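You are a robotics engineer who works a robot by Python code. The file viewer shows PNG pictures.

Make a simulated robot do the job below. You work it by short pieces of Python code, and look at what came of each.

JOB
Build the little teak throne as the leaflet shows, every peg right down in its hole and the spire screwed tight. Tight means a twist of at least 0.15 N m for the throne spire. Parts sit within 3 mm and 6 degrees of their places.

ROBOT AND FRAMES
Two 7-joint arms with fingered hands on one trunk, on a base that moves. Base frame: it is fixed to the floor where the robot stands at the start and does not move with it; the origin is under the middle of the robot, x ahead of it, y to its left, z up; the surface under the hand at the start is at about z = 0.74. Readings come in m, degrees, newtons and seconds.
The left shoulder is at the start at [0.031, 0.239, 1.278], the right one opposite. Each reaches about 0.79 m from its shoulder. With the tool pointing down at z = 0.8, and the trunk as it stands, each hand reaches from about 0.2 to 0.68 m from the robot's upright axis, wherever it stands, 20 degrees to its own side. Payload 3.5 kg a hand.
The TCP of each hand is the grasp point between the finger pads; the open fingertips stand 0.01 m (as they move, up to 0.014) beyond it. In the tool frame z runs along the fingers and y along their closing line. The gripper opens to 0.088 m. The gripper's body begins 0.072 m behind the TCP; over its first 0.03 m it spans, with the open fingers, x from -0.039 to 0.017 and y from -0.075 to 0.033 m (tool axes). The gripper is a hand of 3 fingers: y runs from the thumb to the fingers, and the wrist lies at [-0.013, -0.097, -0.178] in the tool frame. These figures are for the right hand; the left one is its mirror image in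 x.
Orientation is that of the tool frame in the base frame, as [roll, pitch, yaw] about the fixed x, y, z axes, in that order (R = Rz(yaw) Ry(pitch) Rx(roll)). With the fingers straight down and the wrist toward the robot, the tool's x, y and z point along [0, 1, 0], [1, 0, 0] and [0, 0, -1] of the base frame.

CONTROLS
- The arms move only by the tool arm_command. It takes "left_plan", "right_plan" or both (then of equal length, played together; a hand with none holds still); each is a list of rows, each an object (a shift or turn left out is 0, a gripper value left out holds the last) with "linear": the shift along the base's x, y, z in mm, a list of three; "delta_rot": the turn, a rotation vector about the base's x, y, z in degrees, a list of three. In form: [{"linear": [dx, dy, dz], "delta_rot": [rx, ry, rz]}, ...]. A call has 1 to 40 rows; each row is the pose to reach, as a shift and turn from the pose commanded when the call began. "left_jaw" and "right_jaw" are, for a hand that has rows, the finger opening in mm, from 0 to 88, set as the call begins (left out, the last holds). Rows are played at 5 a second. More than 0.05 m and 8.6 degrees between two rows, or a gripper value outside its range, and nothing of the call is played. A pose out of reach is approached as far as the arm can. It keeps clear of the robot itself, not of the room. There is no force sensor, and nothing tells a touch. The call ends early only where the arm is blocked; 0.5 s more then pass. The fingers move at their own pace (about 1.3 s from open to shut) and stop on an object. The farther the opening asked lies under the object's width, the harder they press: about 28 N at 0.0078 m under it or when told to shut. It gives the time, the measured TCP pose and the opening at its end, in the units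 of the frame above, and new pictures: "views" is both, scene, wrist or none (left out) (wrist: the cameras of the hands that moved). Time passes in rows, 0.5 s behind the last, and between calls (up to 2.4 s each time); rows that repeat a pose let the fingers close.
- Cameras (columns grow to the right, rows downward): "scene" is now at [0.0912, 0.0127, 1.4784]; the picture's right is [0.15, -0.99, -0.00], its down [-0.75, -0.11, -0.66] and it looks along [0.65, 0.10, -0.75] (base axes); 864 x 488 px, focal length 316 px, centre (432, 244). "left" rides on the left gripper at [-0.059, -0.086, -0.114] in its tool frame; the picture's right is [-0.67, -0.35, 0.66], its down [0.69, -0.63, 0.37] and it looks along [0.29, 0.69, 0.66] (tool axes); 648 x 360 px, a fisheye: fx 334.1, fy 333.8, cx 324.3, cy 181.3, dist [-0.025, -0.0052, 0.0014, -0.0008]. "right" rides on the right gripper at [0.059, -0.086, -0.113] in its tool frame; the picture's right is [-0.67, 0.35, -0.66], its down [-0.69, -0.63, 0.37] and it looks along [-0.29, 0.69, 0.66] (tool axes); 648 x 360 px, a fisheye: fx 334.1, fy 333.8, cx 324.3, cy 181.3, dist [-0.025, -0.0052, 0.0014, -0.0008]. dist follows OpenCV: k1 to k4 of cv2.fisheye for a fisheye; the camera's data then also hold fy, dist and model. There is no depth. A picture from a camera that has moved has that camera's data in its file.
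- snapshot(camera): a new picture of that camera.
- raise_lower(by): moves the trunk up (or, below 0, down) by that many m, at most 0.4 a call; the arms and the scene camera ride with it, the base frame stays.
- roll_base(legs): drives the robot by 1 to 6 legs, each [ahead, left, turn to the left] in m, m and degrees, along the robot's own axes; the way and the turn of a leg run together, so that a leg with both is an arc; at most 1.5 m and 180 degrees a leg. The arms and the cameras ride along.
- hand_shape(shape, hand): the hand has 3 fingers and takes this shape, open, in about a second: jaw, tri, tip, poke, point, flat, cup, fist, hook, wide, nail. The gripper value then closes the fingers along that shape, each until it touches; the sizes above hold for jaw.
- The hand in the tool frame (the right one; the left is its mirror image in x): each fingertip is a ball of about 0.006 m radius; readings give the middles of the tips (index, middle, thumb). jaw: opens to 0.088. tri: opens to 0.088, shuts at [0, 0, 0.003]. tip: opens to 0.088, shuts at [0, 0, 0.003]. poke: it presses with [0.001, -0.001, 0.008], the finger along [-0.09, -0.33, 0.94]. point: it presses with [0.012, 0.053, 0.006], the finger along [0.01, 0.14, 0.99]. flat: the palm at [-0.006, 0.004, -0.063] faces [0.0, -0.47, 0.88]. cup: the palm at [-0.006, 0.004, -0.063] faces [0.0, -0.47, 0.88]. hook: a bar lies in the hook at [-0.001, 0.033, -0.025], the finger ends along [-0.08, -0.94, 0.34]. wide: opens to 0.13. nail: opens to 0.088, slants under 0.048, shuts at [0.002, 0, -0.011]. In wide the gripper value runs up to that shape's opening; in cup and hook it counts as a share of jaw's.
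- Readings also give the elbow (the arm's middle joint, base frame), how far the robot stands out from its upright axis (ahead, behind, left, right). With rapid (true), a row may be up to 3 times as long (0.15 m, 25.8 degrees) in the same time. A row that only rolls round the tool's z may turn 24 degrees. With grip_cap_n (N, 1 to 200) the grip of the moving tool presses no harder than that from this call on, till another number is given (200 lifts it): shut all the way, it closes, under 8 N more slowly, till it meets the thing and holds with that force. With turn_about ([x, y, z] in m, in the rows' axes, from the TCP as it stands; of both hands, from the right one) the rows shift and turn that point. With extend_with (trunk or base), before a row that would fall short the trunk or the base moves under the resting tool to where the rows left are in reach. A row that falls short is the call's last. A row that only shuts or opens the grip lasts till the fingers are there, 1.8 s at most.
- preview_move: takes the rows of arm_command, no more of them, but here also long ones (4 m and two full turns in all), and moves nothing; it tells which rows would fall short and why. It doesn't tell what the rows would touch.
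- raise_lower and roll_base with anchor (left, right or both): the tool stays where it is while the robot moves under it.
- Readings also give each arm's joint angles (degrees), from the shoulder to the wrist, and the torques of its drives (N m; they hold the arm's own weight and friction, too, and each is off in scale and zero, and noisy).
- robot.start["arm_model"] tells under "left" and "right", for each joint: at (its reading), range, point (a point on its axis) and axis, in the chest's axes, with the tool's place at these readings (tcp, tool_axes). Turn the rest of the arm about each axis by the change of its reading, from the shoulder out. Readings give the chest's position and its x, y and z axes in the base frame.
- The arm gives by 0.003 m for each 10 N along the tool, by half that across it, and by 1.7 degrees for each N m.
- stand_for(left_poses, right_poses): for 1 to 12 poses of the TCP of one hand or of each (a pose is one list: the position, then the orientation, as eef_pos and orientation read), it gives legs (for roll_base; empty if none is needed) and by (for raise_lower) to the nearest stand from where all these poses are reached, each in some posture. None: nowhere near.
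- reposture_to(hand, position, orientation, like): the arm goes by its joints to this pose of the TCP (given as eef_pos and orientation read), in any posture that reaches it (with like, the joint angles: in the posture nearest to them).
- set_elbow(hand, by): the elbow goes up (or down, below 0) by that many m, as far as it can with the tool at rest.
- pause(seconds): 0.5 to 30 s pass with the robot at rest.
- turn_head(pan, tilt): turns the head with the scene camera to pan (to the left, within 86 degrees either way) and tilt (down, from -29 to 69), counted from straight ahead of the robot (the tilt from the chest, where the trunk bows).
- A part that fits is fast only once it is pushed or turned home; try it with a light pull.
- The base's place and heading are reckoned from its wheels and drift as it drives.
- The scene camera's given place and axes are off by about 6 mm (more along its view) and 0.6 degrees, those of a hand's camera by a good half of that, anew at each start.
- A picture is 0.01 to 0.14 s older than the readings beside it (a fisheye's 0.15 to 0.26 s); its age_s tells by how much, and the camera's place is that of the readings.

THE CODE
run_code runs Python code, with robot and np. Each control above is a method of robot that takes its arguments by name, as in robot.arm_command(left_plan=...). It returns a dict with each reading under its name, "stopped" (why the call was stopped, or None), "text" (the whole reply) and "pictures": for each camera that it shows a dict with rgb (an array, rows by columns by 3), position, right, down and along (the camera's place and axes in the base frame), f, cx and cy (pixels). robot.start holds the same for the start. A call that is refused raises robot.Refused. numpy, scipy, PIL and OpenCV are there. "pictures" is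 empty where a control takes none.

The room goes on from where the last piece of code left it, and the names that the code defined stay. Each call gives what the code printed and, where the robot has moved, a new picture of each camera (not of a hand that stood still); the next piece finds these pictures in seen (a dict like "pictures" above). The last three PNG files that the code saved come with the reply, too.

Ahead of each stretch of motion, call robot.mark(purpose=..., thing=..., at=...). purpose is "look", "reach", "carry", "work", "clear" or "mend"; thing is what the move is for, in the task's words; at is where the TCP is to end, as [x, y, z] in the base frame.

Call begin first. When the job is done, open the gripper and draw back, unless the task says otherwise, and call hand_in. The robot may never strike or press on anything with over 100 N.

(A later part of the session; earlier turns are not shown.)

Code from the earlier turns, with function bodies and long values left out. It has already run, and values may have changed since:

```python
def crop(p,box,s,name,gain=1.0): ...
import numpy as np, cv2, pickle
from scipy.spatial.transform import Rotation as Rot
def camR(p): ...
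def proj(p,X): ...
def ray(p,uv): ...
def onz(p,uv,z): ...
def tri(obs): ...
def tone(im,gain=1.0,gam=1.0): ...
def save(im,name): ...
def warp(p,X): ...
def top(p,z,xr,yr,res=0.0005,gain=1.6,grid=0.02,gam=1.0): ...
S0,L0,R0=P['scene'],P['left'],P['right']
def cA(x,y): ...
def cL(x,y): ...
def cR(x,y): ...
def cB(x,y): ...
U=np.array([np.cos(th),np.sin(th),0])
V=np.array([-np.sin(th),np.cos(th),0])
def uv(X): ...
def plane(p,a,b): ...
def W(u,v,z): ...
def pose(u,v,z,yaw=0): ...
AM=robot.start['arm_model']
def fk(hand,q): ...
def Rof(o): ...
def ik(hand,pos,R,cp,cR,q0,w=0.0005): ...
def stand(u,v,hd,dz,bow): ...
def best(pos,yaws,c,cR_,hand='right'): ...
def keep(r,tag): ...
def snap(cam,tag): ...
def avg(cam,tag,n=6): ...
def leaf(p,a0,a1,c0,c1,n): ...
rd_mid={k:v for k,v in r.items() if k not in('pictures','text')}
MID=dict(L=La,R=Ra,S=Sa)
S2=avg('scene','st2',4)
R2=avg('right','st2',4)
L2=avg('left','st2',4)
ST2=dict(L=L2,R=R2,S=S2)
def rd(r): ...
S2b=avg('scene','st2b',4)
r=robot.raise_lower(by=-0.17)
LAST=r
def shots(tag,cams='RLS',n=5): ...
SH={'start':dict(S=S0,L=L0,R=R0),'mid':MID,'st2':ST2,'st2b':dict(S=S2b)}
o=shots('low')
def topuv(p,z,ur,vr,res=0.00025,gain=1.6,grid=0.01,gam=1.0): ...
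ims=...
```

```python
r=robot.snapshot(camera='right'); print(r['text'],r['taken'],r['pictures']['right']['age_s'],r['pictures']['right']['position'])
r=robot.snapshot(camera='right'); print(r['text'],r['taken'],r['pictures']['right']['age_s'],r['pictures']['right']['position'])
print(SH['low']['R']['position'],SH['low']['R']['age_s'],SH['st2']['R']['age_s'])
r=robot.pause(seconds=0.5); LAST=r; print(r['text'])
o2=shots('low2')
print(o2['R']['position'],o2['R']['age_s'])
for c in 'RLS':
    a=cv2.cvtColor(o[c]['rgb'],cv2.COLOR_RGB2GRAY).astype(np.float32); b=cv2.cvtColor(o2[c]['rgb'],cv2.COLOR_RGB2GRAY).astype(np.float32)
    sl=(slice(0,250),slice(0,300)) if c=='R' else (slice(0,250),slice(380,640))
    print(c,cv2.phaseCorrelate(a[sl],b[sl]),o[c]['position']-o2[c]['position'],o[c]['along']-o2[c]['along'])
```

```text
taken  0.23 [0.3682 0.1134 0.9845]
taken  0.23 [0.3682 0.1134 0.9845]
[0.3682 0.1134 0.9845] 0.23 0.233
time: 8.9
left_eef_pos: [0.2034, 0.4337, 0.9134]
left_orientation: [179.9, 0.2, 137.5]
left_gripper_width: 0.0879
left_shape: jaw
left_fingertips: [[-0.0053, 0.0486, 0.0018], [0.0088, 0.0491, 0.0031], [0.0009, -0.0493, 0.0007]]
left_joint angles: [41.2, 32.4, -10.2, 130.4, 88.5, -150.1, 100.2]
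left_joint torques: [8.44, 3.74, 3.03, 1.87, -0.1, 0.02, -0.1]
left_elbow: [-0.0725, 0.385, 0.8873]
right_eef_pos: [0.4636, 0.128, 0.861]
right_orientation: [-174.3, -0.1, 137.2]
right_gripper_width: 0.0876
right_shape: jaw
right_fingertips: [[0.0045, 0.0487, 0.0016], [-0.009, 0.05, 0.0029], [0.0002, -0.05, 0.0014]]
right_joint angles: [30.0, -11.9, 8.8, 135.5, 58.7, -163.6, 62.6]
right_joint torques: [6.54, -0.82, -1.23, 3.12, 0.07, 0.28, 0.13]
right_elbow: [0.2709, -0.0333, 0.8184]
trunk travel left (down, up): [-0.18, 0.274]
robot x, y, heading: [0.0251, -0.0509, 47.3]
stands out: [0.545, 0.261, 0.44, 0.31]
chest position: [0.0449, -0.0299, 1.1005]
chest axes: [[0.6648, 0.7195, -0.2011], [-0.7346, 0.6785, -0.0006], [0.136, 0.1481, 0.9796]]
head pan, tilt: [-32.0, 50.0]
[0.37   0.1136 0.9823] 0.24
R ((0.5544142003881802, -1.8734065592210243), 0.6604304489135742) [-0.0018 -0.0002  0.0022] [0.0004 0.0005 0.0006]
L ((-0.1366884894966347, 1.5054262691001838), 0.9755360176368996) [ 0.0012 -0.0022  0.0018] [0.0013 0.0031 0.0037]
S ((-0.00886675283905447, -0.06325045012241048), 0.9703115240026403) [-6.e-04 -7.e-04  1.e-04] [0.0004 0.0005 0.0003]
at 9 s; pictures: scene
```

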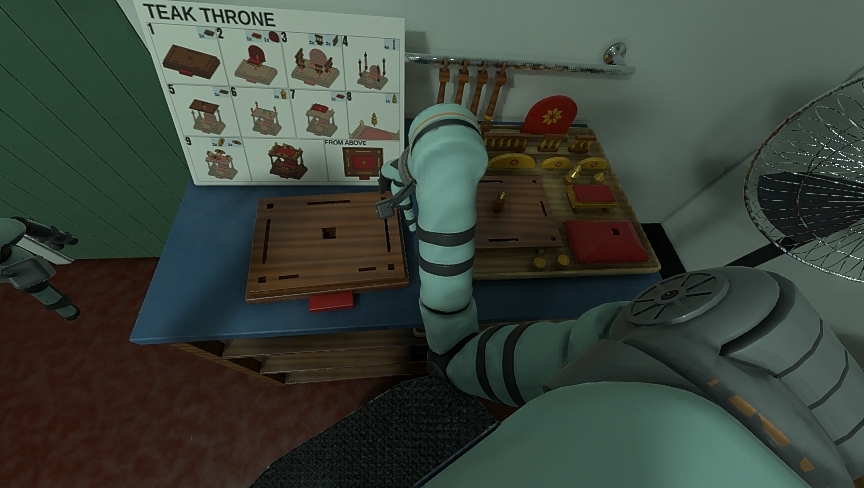

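```python
lib3=r'''
from scipy.spatial.transform import Slerp
def Rd(yaw,tx=0,ty=0):
    # tool down, closing line along table u turned by yaw; tx,ty tilt about tool x,y
    return Rof([180,0,112.8+yaw])@Rot.from_euler('xy',[tx,ty],degrees=True).as_matrix()
def meas(h,r=None):
    r=r or LAST; return np.array(r[h+'_eef_pos'],float),Rof(r[h+'_orientation'])
CMD={}
def sync(h): CMD[h]=meas(h)
def path(p0,R0,wps,speed=0.16,wspeed=35,rad=0.03,n=None,acc=0.5):
    # polyline with rounded corners, eased
    Ps=[np.array(p0)]+[np.array(w[0]) for w in wps]; Rs=[R0]+[w[1] for w in wps]
    L=[max(np.linalg.norm(Ps[i+1]-Ps[i]),np.degrees(Rot.from_matrix(Rs[i+1]@Rs[i].T).magnitude())*speed/wspeed,1e-5) for i in range(len(wps))]
    s=np.r_[0,np.cumsum(L)]; T=s[-1]; Ps=np.array(Ps); sl=Slerp(s,Rot.from_matrix(Rs))
    if n is None: n=int(np.ceil((T/speed+min(speed/acc,np.sqrt(T/acc)))*5))
    n=max(n,1)
    tt=np.linspace(0,1,401); a=min(0.5,max(0.12,1.6/n)); v=np.clip(np.minimum(tt,1-tt)/a,0,1)+0.02; c=np.cumsum(v); c=(c-c[0])/(c[-1]-c[0])
    out=[]
    for k in range(1,n+1):
        sk=np.interp(k/n,tt,c)*T; w=min(rad,sk,T-sk); ss=np.clip(sk+np.linspace(-w,w,9),0,T)
        p=np.array([np.interp(ss,s,Ps[:,j]).mean() for j in range(3)])
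        out.append((p,sl(min(sk,T)).as_matrix()))
    return out
def rows(h,poses):
    p0,R0=CMD[h]
    return [{'linear':((p-p0)*1000).round(3).tolist(),'delta_rot':Rot.from_matrix(R@R0.T).as_rotvec(degrees=True).round(3).tolist()} for p,R in poses]
def report(h):
    p,R=meas(h); c,Rc=CMD[h]; d=p-c
    print(h,'at',np.round([p@U*1000,p@V*1000,p[2]*1000],1),'err uvz',np.round([d@U*1000,d@V*1000,d[2]*1000],1),'rot',Rot.from_matrix(R@Rc.T).as_rotvec(degrees=True).round(1),'w',LAST[h+'_gripper_width'],'q',np.round(LAST[h+'_joint angles']).astype(int).tolist(),'elb',uv(np.array(LAST[h+'_elbow'])))
def play(right=None,left=None,rj=None,lj=None,quiet=False,**kw):
    global LAST
    n=max(len(x) for x in (right,left) if x); a={}
    for h,ps,j in (('right',right,rj),('left',left,lj)):
        if ps:
            ps=ps+[ps[-1]]*(n-len(ps)); a[h+'_plan']=rows(h,ps)
            if j is not None: a[h+'_jaw']=j
    r=robot.arm_command(**a,**kw); LAST=r
    odd=[k for k in r if k not in robot.start and k!='pictures']
    if r['stopped'] or odd: print('STOPPED',r['stopped'],{k:r[k] for k in odd})
    for h,ps in (('right',right),('left',left)):
        if ps:
            CMD[h]=ps[-1]
            if not quiet: report(h)
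    return r
def go(wps,h='right',j=None,hold=0,quiet=False,kw={},**k):
    ps=path(*CMD[h],wps,**k); ps+= [ps[-1]]*hold
    return play(**{h:ps,h[0]+'j':j},quiet=quiet,**kw)
def prev(wps,h='right',**k):
    ps=path(*CMD[h],wps,**k); r=robot.preview_move(**{h+'_plan':rows(h,ps[:40])}); print(len(ps),r['text'][:500])
def rest(s=0.5):
    global LAST
    LAST=robot.pause(seconds=s)
def chest(): return np.array(LAST['chest position']),np.array(LAST['chest axes']).T
def myik(h,p,R,q0=None):
    q,ep,er,pts=ik(h,p,R,*chest(),np.array(LAST[h+'_joint angles'] if q0 is None else q0,float),w=0.001); print(np.round(q),round(ep,4),round(er,1),'elbow',uv(pts[3]),'wrist',uv(pts[5])); return q
'''
exec(lib3); open('lib3.py','w').write(lib3)
sync('left');sync('right')
def vcam(h,p,R):
    m=np.array([0.059,-0.086,-0.113]); A=np.array([[-0.670,0.3495,-0.655],[-0.6855,-0.630,0.365],[-0.285,0.6936,0.6617]])
    if h=='left': m=m*[-1,1,1]; A=np.array([[-0.670,-0.3495,0.655],[0.6855,-0.630,0.365],[0.285,0.6936,0.6617]])
    A=A@R.T; q=dict(L0); q.update(position=p+R@m,right=A[0],down=A[1],along=A[2]); return q
holes=np.array([W(u,v,z) for u,v,z in [(.402,.17,.778),(.411,-.042,.778),(.554,.176,.778),(.563,-.035,.778),(.487,.065,.778),(.402,.17,.84),(.411,-.042,.84),(.554,.176,.84),(.563,-.035,.84)]])
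for (u,v,z,yaw,tx,ty) in [(.44,.30,.86,-55,0,0),(.46,.30,.86,-60,0,0),(.46,.31,.87,-65,0,0),(.47,.31,.88,-60,10,0),(.47,.31,.88,-60,-10,0),(.47,.31,.88,-60,0,15),(.47,.31,.88,-60,0,-15)]:
    c=vcam('left',W(u,v,z),Rd(yaw,tx,ty)); print(uv(c['position']),np.round(proj(c,holes)).astype(int).tolist()); myik('left',W(u,v,z),Rd(yaw,tx,ty))
save(topuv(o2['S'],0.775,(0.36,0.85),(-0.62,-0.1),res=0.0004,gain=2,grid=0.02),'a.png')
```

```text
[0.342 0.337 0.973] [[454, 92], [419, -34], [309, 148], [323, 19], [368, 43], [416, 39], [390, -72], [261, 119], [292, -9]]
[  52.    7.   14.   88.  104. -151.    5.] 0.0 0.0 elbow [0.174 0.284 0.884] wrist [0.395 0.387 1.038]
[0.366 0.345 0.973] [[463, 84], [412, -32], [315, 154], [318, 27], [367, 45], [427, 30], [382, -69], [266, 123], [286, -1]]
[  56.    8.   13.   80.  102. -148.   -3.] 0.0 0.0 elbow [0.189 0.291 0.902] wrist [0.423 0.39  1.038]
[0.37  0.363 0.983] [[451, 84], [394, -20], [313, 160], [307, 41], [357, 56], [415, 34], [365, -54], [266, 132], [276, 16]]
[  60.    6.   18.   76.  110. -162.    2.] 0.0 0.0 elbow [0.204 0.285 0.916] wrist [0.431 0.403 1.048]
[0.386 0.337 1.006] [[460, 65], [398, -57], [312, 129], [300, -1], [357, 20], [435, 17], [372, -92], [267, 103], [269, -28]]
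[  63.    9.    9.   76.  102. -156.    5.] 0.0 0.0 elbow [0.211 0.296 0.93 ] wrist [0.449 0.372 1.072]
[0.367 0.371 0.976] [[500, 105], [452, 1], [360, 173], [365, 57], [412, 73], [466, 52], [424, -35], [316, 139], [335, 29]]
[  59.    7.   22.   76.  106. -148.   -6.] 0.0 0.0 elbow [0.199 0.29  0.912] wrist [0.418 0.426 1.038]
[0.352 0.341 0.974] [[482, 38], [408, -72], [354, 130], [332, 4], [383, 14], [432, -6], [369, -101], [300, 112], [293, -15]]
[  52.   14.    6.   91.   92. -129.  -17.] 0.0 0.0 elbow [0.165 0.313 0.891] wrist [0.392 0.377 1.055]
[0.403 0.371 1.004] [[468, 128], [429, 17], [316, 167], [328, 51], [379, 78], [455, 75], [414, -22], [282, 127], [307, 17]]
[  69.   11.   17.   58.  115. -162.   12.] 0.0 0.0 elbow [0.226 0.305 0.958] wrist [0.472 0.423 1.048]
at 9 s; pictures: a.png
```

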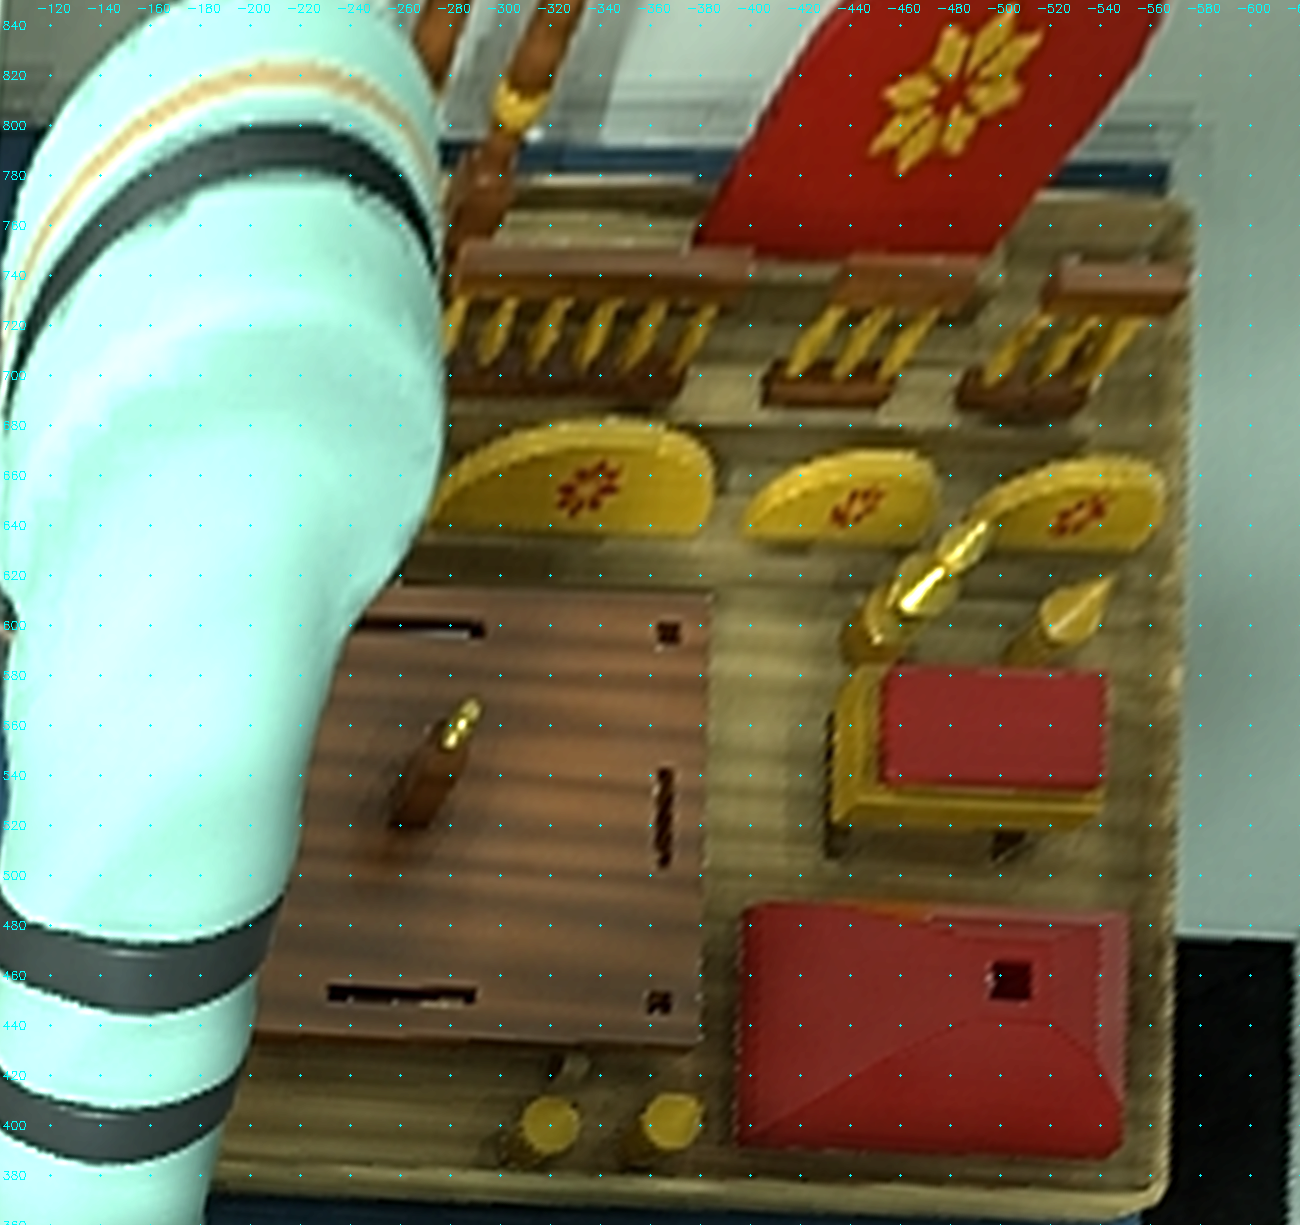

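```python
mask=np.ones((360,648),np.uint8)
cv2.fillPoly(mask,[np.array([(0,140),(150,135),(220,115),(325,160),(325,200),(310,250),(405,325),(400,360),(0,360)])],0)
mask[0,:]=0;mask[-1,:]=0;mask[:,0]=0;mask[:,-1]=0
cv2.fillPoly(mask,[np.array([(620,0),(648,0),(648,40)])],0)
dist=cv2.distanceTransform(mask,cv2.DIST_L2,3)
def score(c,pts):
    q=proj(c,pts); 
    if (q<0).any() or (q[:,0]>647).any() or (q[:,1]>359).any(): return -1
    return dist[q[:,1].astype(int),q[:,0].astype(int)].min()
lo,hi=np.array(AM['left']['range']).T
res=[]
rng=np.random.default_rng(0)
for i in range(30000):
    p=W(rng.uniform(.36,.5),rng.uniform(.27,.36),rng.uniform(.82,.93)); a=(rng.uniform(-90,-10),rng.uniform(-30,40),rng.uniform(-50,50))
    c=vcam('left',p,Rd(*a)); s=score(c,holes)
    if s>18: res.append((np.linalg.norm(c['position']-holes[4]),s,p,a,c))
res.sort(key=lambda x:x[0]); print(len(res))
k=0
for d,s,p,a,c in res[:40]:
    q,ep,er,pts=ik('left',p,Rd(*a),*chest(),np.array(LAST['left_joint angles'],float),w=0.001)
    m=min((q-lo).min(),(hi-q).min())
    if ep<1e-3 and m>8: print(round(d,3),int(s),uv(p),np.round(a),'cam',uv(c['position']),np.round(q),uv(pts[3]))
```

```text
1565
0.311 18 [0.483 0.271 0.837] [-32. -29. -23.] cam [0.355 0.313 0.912] [  42.    3.   19.   84.   91. -102.   -6.] [0.133 0.263 0.846]
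0.326 23 [0.497 0.28  0.822] [-33. -10. -33.] cam [0.411 0.341 0.934] [  57.   11.   14.   58.   97. -116.    3.] [0.189 0.306 0.909]
0.33 24 [0.474 0.282 0.842] [-24. -14. -31.] cam [0.37  0.322 0.948] [  46.    9.   15.   82.   92. -112.   14.] [0.145 0.291 0.864]
0.331 49 [0.482 0.276 0.824] [-38. -27. -38.] cam [0.377 0.348 0.91 ] [  50.    6.   24.   66.  101. -115.    1.] [0.164 0.282 0.875]
0.333 26 [0.462 0.272 0.856] [-29. -12. -25.] cam [0.36  0.31  0.965] [  47.    8.   13.   87.   94. -120.   16.] [0.149 0.289 0.866]
0.334 33 [0.472 0.28  0.834] [-39. -23. -25.] cam [0.361 0.338 0.923] [  48.    6.   21.   76.   98. -118.   -1.] [0.155 0.281 0.867]
0.335 46 [0.469 0.277 0.841] [-33. -19. -30.] cam [0.364 0.332 0.938] [  47.    6.   19.   78.   97. -118.    8.] [0.153 0.283 0.867]
0.336 45 [0.483 0.28  0.827] [-39. -23. -35.] cam [0.382 0.351 0.919] [  52.    7.   23.   64.  101. -118.    1.] [0.172 0.29  0.885]
0.336 29 [0.413 0.271 0.826] [-18. -23. -35.] cam [0.294 0.301 0.918] [  29.    1.   20.  102.   90. -107.   15.] [0.075 0.238 0.813]
0.337 34 [0.488 0.284 0.862] [-34. -23. -23.] cam [0.371 0.33  0.95 ] [  49.    7.   18.   80.   94. -112.    2.] [0.158 0.287 0.872]
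0.337 30 [0.465 0.279 0.827] [-16.   5. -44.] cam [0.405 0.34  0.954] [  54.   11.   15.   64.  101. -127.   29.] [0.177 0.305 0.897]
0.337 34 [0.453 0.279 0.841] [-27. -14. -30.] cam [0.352 0.322 0.948] [  44.    7.   16.   86.   96. -119.   16.] [0.139 0.284 0.857]
0.337 22 [0.419 0.283 0.824] [-18. -23. -31.] cam [0.296 0.307 0.914] [  30.    2.   19.  101.   89. -105.   11.] [0.076 0.247 0.815]
0.337 31 [0.471 0.278 0.837] [-15.  -4. -45.] cam [0.39  0.335 0.955] [  49.    9.   17.   73.   98. -118.   27.] [0.159 0.296 0.876]
0.339 49 [0.486 0.281 0.843] [-35. -22. -35.] cam [0.382 0.346 0.937] [  52.    7.   22.   69.  100. -117.    5.] [0.17  0.29  0.883]
0.339 46 [0.485 0.286 0.848] [-38. -23. -25.] cam [0.373 0.342 0.937] [  50.    7.   20.   74.   97. -116.   -1.] [0.164 0.288 0.877]
0.339 24 [0.463 0.274 0.851] [-28.  -5. -32.] cam [0.381 0.323 0.971] [  52.    9.   14.   77.  100. -128.   23.] [0.17  0.296 0.886]
0.339 37 [0.469 0.286 0.829] [-21.  -7. -41.] cam [0.384 0.343 0.944] [  50.    9.   18.   72.   98. -119.   21.] [0.158 0.298 0.877]
0.34 24 [0.479 0.274 0.835] [-25.  -2. -46.] cam [0.413 0.346 0.954] [  58.   10.   17.   58.  103. -126.   22.] [0.19  0.305 0.91 ]
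0.341 38 [0.5   0.288 0.837] [-41. -16. -29.] cam [0.406 0.354 0.939] [  59.   11.   18.   57.   99. -119.   -3.] [0.193 0.307 0.915]
0.341 21 [0.464 0.288 0.868] [-34. -29. -13.] cam [0.331 0.323 0.936] [  41.    4.   20.   93.   93. -109.   -6.] [0.129 0.267 0.845]
0.341 19 [0.457 0.287 0.859] [-16.  -4. -28.] cam [0.367 0.311 0.981] [  47.   12.   11.   88.   92. -120.   30.] [0.145 0.305 0.87 ]
0.341 35 [0.46  0.286 0.852] [-31. -26. -26.] cam [0.338 0.329 0.935] [  42.    4.   21.   88.   95. -112.    4.] [0.132 0.27  0.848]
0.342 24 [0.447 0.292 0.844] [-28. -25. -21.] cam [0.322 0.324 0.927] [  38.    5.   19.   94.   92. -110.    2.] [0.113 0.269 0.837]
0.342 30 [0.474 0.285 0.832] [-46. -28. -22.] cam [0.361 0.355 0.91 ] [  50.    5.   25.   71.  102. -122.   -9.] [0.165 0.28  0.875]
0.342 19 [0.45  0.273 0.858] [-31.  -9. -24.] cam [0.355 0.314 0.972] [  48.    8.   14.   87.   98. -128.   20.] [0.154 0.289 0.87 ]
0.342 26 [0.487 0.282 0.832] [-47. -17. -27.] cam [0.398 0.357 0.933] [  59.   10.   19.   57.  102. -126.   -4.] [0.195 0.302 0.914]
0.342 32 [0.496 0.282 0.848] [-29. -17. -43.] cam [0.402 0.35  0.948] [  54.    9.   21.   63.  100. -115.   12.] [0.179 0.298 0.895]
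0.343 20 [0.491 0.272 0.844] [-41. -10. -38.] cam [0.42  0.349 0.957] [  63.   11.   17.   50.  104. -128.    8.] [0.21  0.307 0.935]
0.343 38 [0.418 0.278 0.839] [-25. -24. -24.] cam [0.294 0.307 0.925] [  32.    3.   19.  102.   92. -111.    8.] [0.088 0.251 0.82 ]
0.343 30 [0.469 0.283 0.858] [-16.  -1. -35.] cam [0.389 0.322 0.983] [  51.   11.   13.   79.   96. -122.   31.] [0.163 0.304 0.884]
0.344 40 [0.46  0.287 0.835] [-29. -21. -36.] cam [0.353 0.342 0.93 ] [  45.    6.   22.   80.   98. -116.   11.] [0.141 0.279 0.856]
0.344 34 [0.43  0.277 0.845] [-21. -20. -35.] cam [0.317 0.315 0.942] [  36.    4.   20.   97.   94. -113.   20.] [0.105 0.26  0.83 ]
0.344 19 [0.44  0.278 0.841] [-38. -22. -20.] cam [0.325 0.328 0.931] [  42.    4.   21.   90.   99. -123.    4.] [0.133 0.267 0.848]
0.345 18 [0.447 0.301 0.827] [-13.  -6. -36.] cam [0.354 0.336 0.945] [  42.   10.   16.   85.   93. -116.   25.] [0.126 0.297 0.854]
0.345 21 [0.487 0.296 0.83 ] [-23. -13. -44.] cam [0.395 0.357 0.937] [  52.   10.   20.   65.   98. -113.   14.] [0.167 0.303 0.887]
0.345 33 [0.452 0.288 0.842] [-18.  -9. -37.] cam [0.358 0.331 0.956] [  44.    9.   17.   84.   96. -119.   25.] [0.138 0.291 0.859]
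0.345 37 [0.486 0.28  0.83 ] [-45. -26. -40.] cam [0.394 0.367 0.917] [  57.    9.   24.   52.  107. -122.   -0.] [0.188 0.302 0.906]
0.346 21 [0.448 0.278 0.873] [-10.   4. -30.] cam [0.373 0.299 1.005] [  49.   12.    9.   90.   96. -129.   44.] [0.152 0.308 0.877]
0.346 27 [0.496 0.27  0.885] [-33. -24. -35.] cam [0.387 0.33  0.976] [  52.    6.   21.   76.   98. -115.   13.] [0.174 0.284 0.884]
at 9 s; pictures: none, as the robot has not moved
```

```python
LP=(W(.485,.286,.845),Rd(-38,-24,-30))
wR=[(W(.55,-.30,.895),Rd(0))]
myik('right',*wR[0]); prev(wR); prev([LP],h='left')
pl=path(*CMD['left'],[(W(.43,.32,.89),Rot.from_matrix(CMD['left'][1]).as_matrix()@Rot.from_rotvec(0.55*Rot.from_matrix(CMD['left'][1].T@LP[1]).as_rotvec()).as_matrix()),LP],wspeed=32)
pr=path(*CMD['right'],wR,n=len(pl))
robot.mark(purpose="reach",thing="seat",at=wR[0][0].tolist())
play(right=pr,left=pl); rest(); o=shots('w1')
```

```text
[  27.   18.   43.  132.   84. -162.   69.] 0.0 0.0 elbow [ 0.306 -0.29   0.827] wrist [ 0.453 -0.313  1.073]
10 right hand would fall short: row 1, 2, 3, 4, 5, 6, 7, 8, 9, 10 (row 1: the arm would meet the robot's body; short by 0.009 m and 1.0 degrees; another posture of the arm reaches the last pose; with extend_with the robot looks for a place from which the rows are in reach)
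right fingertips at the last pose, as now bent (base frame): [[0.665, -0.04, 0.894], [0.672, -0.053, 0.893], [0.576, -0.083, 0.895]]
12 every row is in reach
left fingertips at the last pose, as now bent (base frame): [[0.381, 0.443, 0.864], [0.386, 0.455, 0.857], [0.29, 0.453, 0.828]]
STOPPED None {'right hand out of reach, approached as far as the arm can': "row 1 (row 1: the arm would meet the robot's body; short by 0.006 m and 1.0 degrees)", "left joints allow a turn about the tool's z of": [130.0, -10.0], "right joints allow a turn about the tool's z of": [20.0, 0.0]}
right at [475.1 -64.6 861.7] err uvz [-74.9 235.4 -33.3] rot [-3.2  4.8 24.4] w 0.0876 q [30, -12, 9, 136, 59, -164, 62] elb [ 0.237 -0.136  0.818]
left at [358.7 319.7 913.8] err uvz [-126.3   33.7   68.8] rot [22.2 30.9 52.5] w 0.0879 q [41, 32, -10, 130, 86, -146, 96] elb [0.082 0.386 0.887]
at 11 s; pictures: scene, left
```

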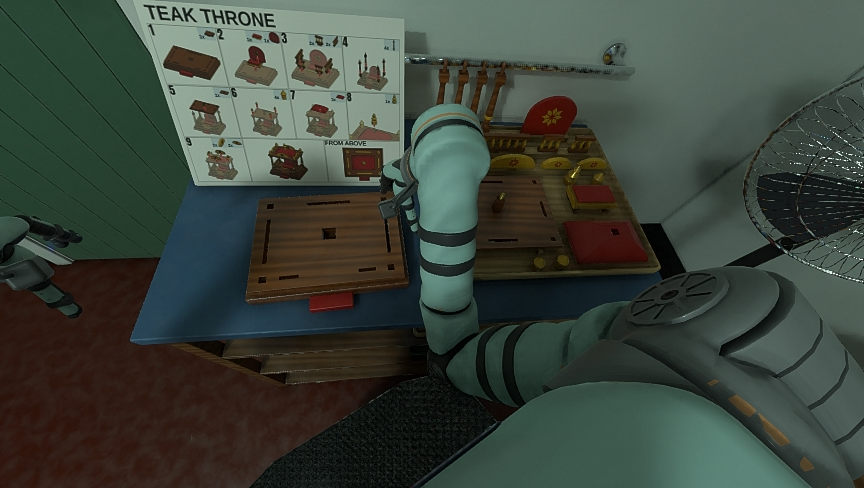

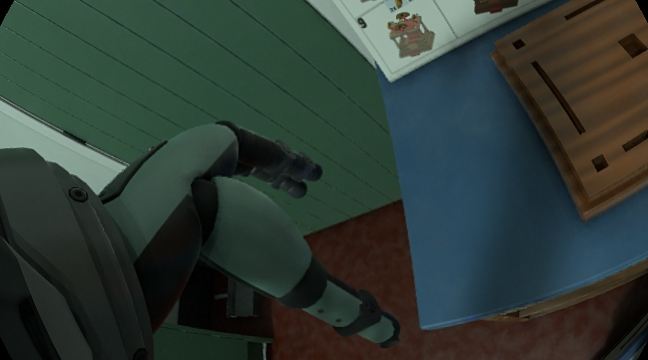

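```python
sync('left');sync('right')
def pv(wps,h='right',**k):
    ps=path(*CMD[h],wps,**k); r=robot.preview_move(**{h+'_plan':rows(h,ps[:40])}); t=r['text'].split('\n')[0]; print(len(ps),t[:260]); return 'every row' in t
pv([(W(.54,-.08,.87),Rd(15,5))])
pv([(W(.56,-.12,.87),Rd(15,5)),(W(.60,-.30,.87),Rd(0))])
pv([(W(.56,-.12,.87),Rd(24,5)),(W(.58,-.30,.87),Rd(0)),(W(.55,-.48,.86),Rd(0))])
pv([(W(.53,-.07,.865),Rd(24,5)),(W(.58,-.30,.87),Rd(0)),(W(.55,-.48,.86),Rd(0))])
pv([(W(.50,-.065,.86),Rd(24,10)),(W(.58,-.30,.87),Rd(0)),(W(.55,-.48,.86),Rd(0))])
print(Rot.from_matrix(Rd(24.4).T@CMD['right'][1]).as_rotvec(degrees=True))
for p in [(W(.6,-.3,.87),Rd(0)),(W(.55,-.48,.86),Rd(0)),(W(.487,.065,.82),Rd(0)),(W(.56,.07,.89),Rd(0)),(W(.405,.13,.83),Rd(0)),(W(.41,0,.83),Rd(0)),(W(.41,-.04,.92),Rd(0)),(W(.41,-.04,.92),Rd(90)),(W(.785,-.44,.85),Rd(0)),(W(.725,-.54,.79),Rd(0))]: myik('right',*p)
```

```text
4 every row is in reach
11 every row is in reach
17 every row is in reach
17 every row is in reach
16 right hand would fall short: row 1, 2, 3 (row 1: the arm would meet the robot's body; short by 0.008 m and 1.0 degrees; another posture of the arm reaches the last pose; with extend_with the robot looks for a place from which the rows are in reach)
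[ 5.69999855e+00  9.99175112e-02 -4.97418837e-03]
[  29.   18.   42.  121.   62. -139.   48.] 0.0 0.0 elbow [ 0.318 -0.282  0.83 ] wrist [ 0.503 -0.313  1.048]
[  21.   27.   69.  111.   78. -138.   26.] 0.0 0.0 elbow [ 0.294 -0.358  0.84 ] wrist [ 0.453 -0.493  1.038]
[  34.   -5.  -20.  112.   25. -139.   94.] 0.0 0.0 elbow [ 0.268 -0.142  0.824] wrist [0.39  0.052 0.998]
[  50.   -4.   -7.  103.   32. -143.   89.] 0.0 0.0 elbow [ 0.328 -0.103  0.872] wrist [0.463 0.057 1.068]
[  34.  -16.  -32.  107.   21. -147.  107.] 0.0 0.0 elbow [ 0.224 -0.096  0.834] wrist [0.308 0.117 1.008]
[  19.   -7.  -27.  133.   26. -152.   96.] 0.0 0.0 elbow [ 0.198 -0.174  0.8  ] wrist [ 0.313 -0.013  1.008]
[  26.  -21.  -18.  142.   18. -162.   79.] 0.0141 3.2 elbow [ 0.189 -0.098  0.829] wrist [ 0.312 -0.042  1.083]
[  35.   27.    1.  137.  127. -149.   53.] 0.0 0.0 elbow [ 0.362 -0.286  0.86 ] wrist [ 0.423 -0.137  1.098]
[ 45.  51.  33.  50.  52. -85.  10.] 0.0 0.0 elbow [ 0.419 -0.372  0.968] wrist [ 0.688 -0.453  1.028]
[ 32.  53.  45.  46.  58. -78.  -7.] 0.0 0.0 elbow [ 0.377 -0.415  0.948] wrist [ 0.628 -0.553  0.968]
at 11 s; pictures: scene
```

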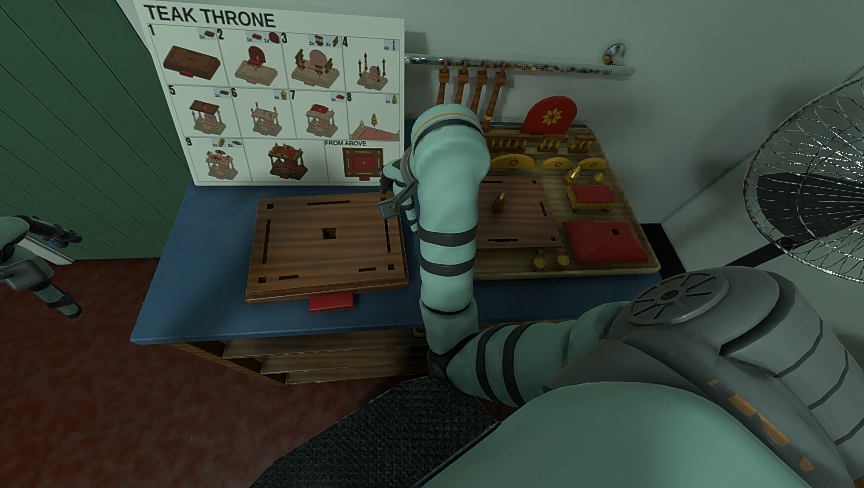

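```python
_play=play
class Short(Exception): pass
def play(right=None,left=None,check=True,**kw):
    if check:
        n=max(len(x) for x in (right,left) if x)
        a={h+'_plan':rows(h,ps+[ps[-1]]*(n-len(ps))) for h,ps in (('right',right),('left',left)) if ps}
        t=robot.preview_move(**a)['text']
        if 'short' in t: raise Short(t[:500])
    return _play(right=right,left=left,**kw)
pl=path(*CMD['left'],[(W(.43,.32,.89),CMD['left'][1]@Rot.from_rotvec(0.55*Rot.from_matrix(CMD['left'][1].T@LP[1]).as_rotvec()).as_matrix()),LP],wspeed=32)
wR=[(W(.56,-.12,.872),Rd(15,5)),(W(.60,-.30,.875),Rd(0))]
pr=path(*CMD['right'],wR,n=len(pl))
robot.mark(purpose="reach",thing="seat",at=wR[-1][0].tolist())
play(right=pr,left=pl); rest(); o=shots('w2')
```

```text
STOPPED None {"left joints allow a turn about the tool's z of": [40.0, -120.0], "right joints allow a turn about the tool's z of": [160.0, -130.0]}
right at [ 600.9 -298.6  874.1] err uvz [ 0.9  1.4 -0.9] rot [-0.4  0.3 -0.1] w 0.0876 q [24, 26, 36, 121, 69, -137, 57] elb [ 0.312 -0.333  0.84 ]
left at [483.4 285.7 845.5] err uvz [-1.6 -0.3  0.5] rot [ 0.   0.2 -0.3] w 0.0879 q [49, 16, 9, 71, 107, -105, -1] elb [0.147 0.325 0.882]
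at 15 s; pictures: scene, right, left
```

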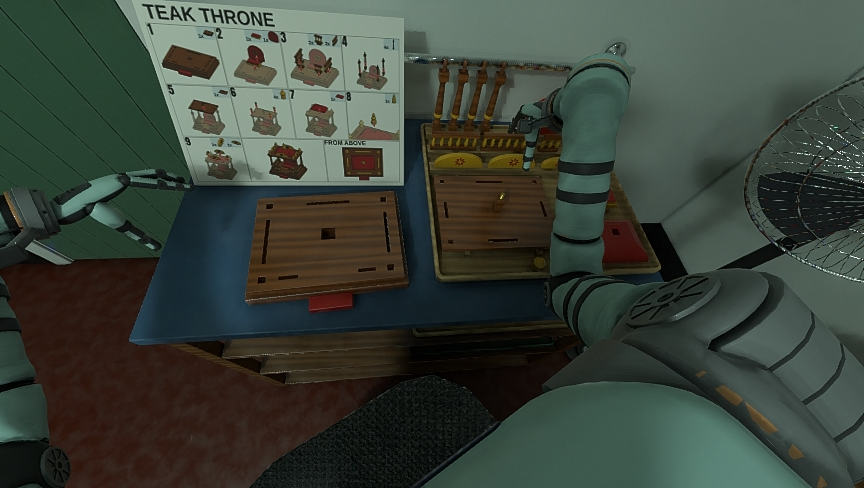

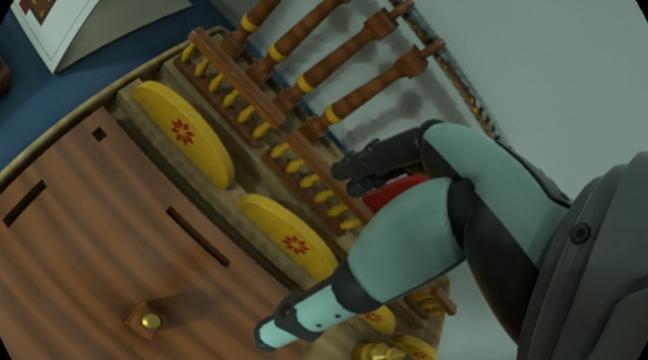

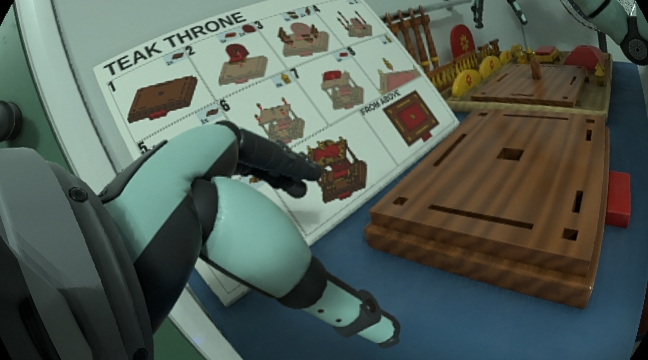

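```python
def play(right=None,left=None,rj=None,lj=None,quiet=False,check=True,**kw):
    global LAST
    n=max(len(x) for x in (right,left) if x); a={}
    for h,ps in (('right',right),('left',left)):
        if ps: a[h+'_plan']=rows(h,ps+[ps[-1]]*(n-len(ps)))
    if check:
        t=robot.preview_move(**a)['text']
        if 'short' in t: raise Short(t[:500])
    if rj is not None: a['right_jaw']=rj
    if lj is not None: a['left_jaw']=lj
    r=robot.arm_command(**a,**kw); LAST=r
    odd=[k for k in r if k not in robot.start and k!='pictures' and 'allow a turn' not in k]
    if r['stopped'] or odd: print('STOPPED',r['stopped'],{k:r[k] for k in odd})
    for h,ps in (('right',right),('left',left)):
        if ps:
            CMD[h]=ps[-1]
            if not quiet: report(h)
    return r
def view(p,target,size,res,gain=1.8,gam=1.0,ret=False,asp=1.0):
    # upright virtual pinhole view centred on target; size (m) wide at the target's distance
    d=np.array(target)-p['position']; D=np.linalg.norm(d); d/=D
    r=np.cross(d,[0,0,1.]); r/=np.linalg.norm(r); dn=np.cross(d,r)
    h=int(res*asp); f=res*D/size
    q=dict(position=p['position'],right=r,down=dn,along=d,f=f,cx=(res-1)/2,cy=(h-1)/2)
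    g=np.stack(np.meshgrid(np.arange(res),np.arange(h)),-1)
    q['rgb']=tone(warp(p,p['position']+ray(q,g)),gain,gam).copy()
    return q if ret else q['rgb']
robot.mark(purpose="reach",thing="seat",at=W(.545,-.485,.86).tolist())
go([(W(.545,-.485,.86),Rd(0))]); rest(); o=shots('w3')
save(view(SH['w3']['L'],W(.6,-.35,.8),0.55,1500,asp=0.5),'a.png')
save(view(o['R'],W(.58,-.45,.77),0.3,1300),'b.png')
```

```text
right at [ 546.7 -483.9  859.4] err uvz [ 1.7  1.1 -0.6] rot [-0.3  0.3 -0.1] w 0.0876 q [10, 32, 63, 111, 81, -127, 30] elb [ 0.254 -0.404  0.851]
at 17 s; pictures: scene, right, a.png, b.png
```

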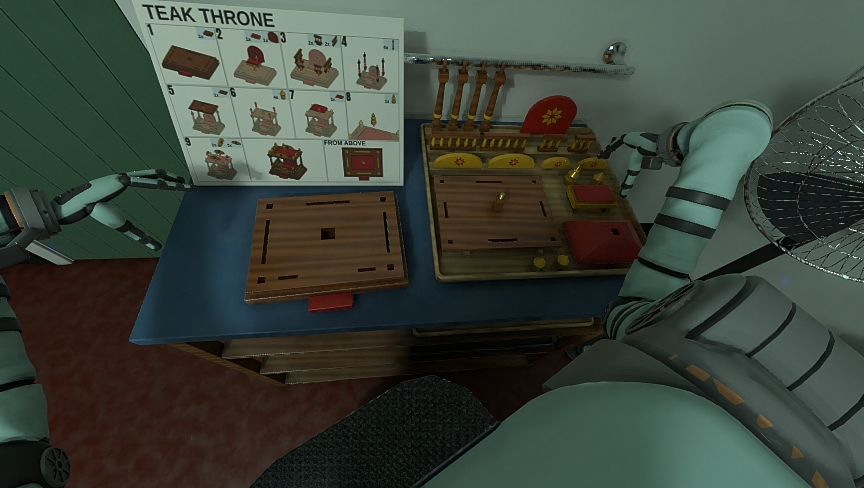

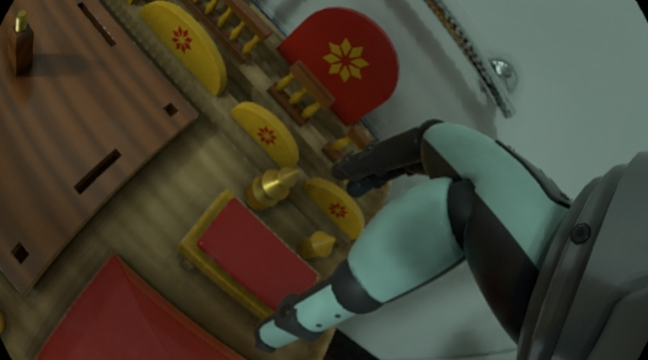

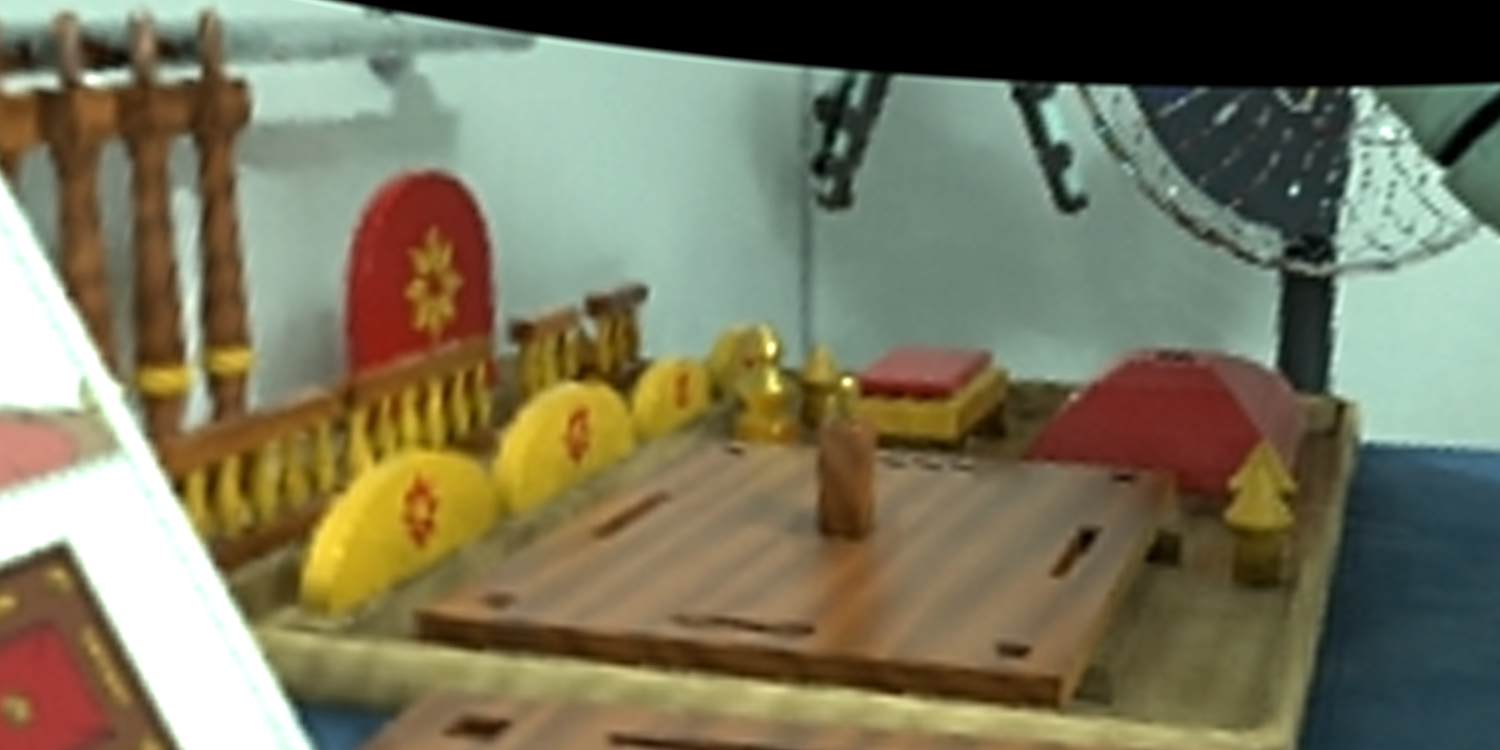

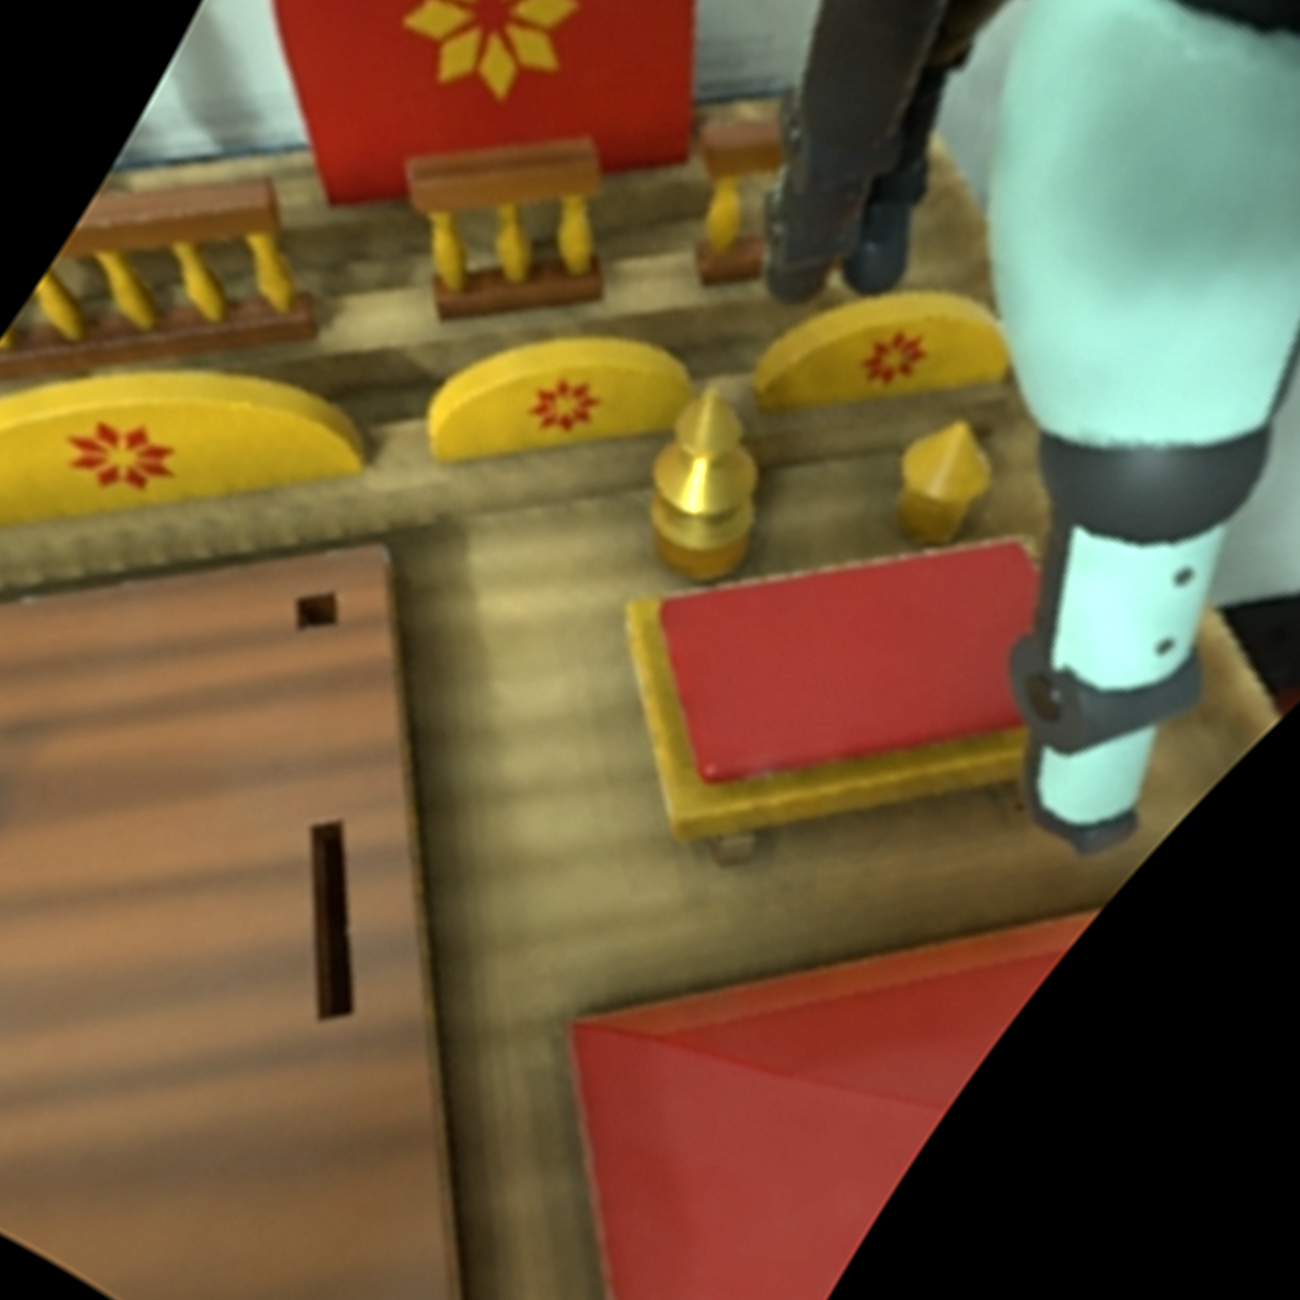

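```python
La=avg('left','w3',12); Sa=avg('scene','w3',12)
save(tone(leaf(Sa,-0.03,1.03,-0.03,1.0,1500),1.3),'a.png')
crop(Sa,(410,100,670,300),6,'b.png',2.0)
crop(Sa,(120,280,640,488),3,'c.png',3.5)
```

```text
at 17 s; pictures: a.png, b.png, c.png
```

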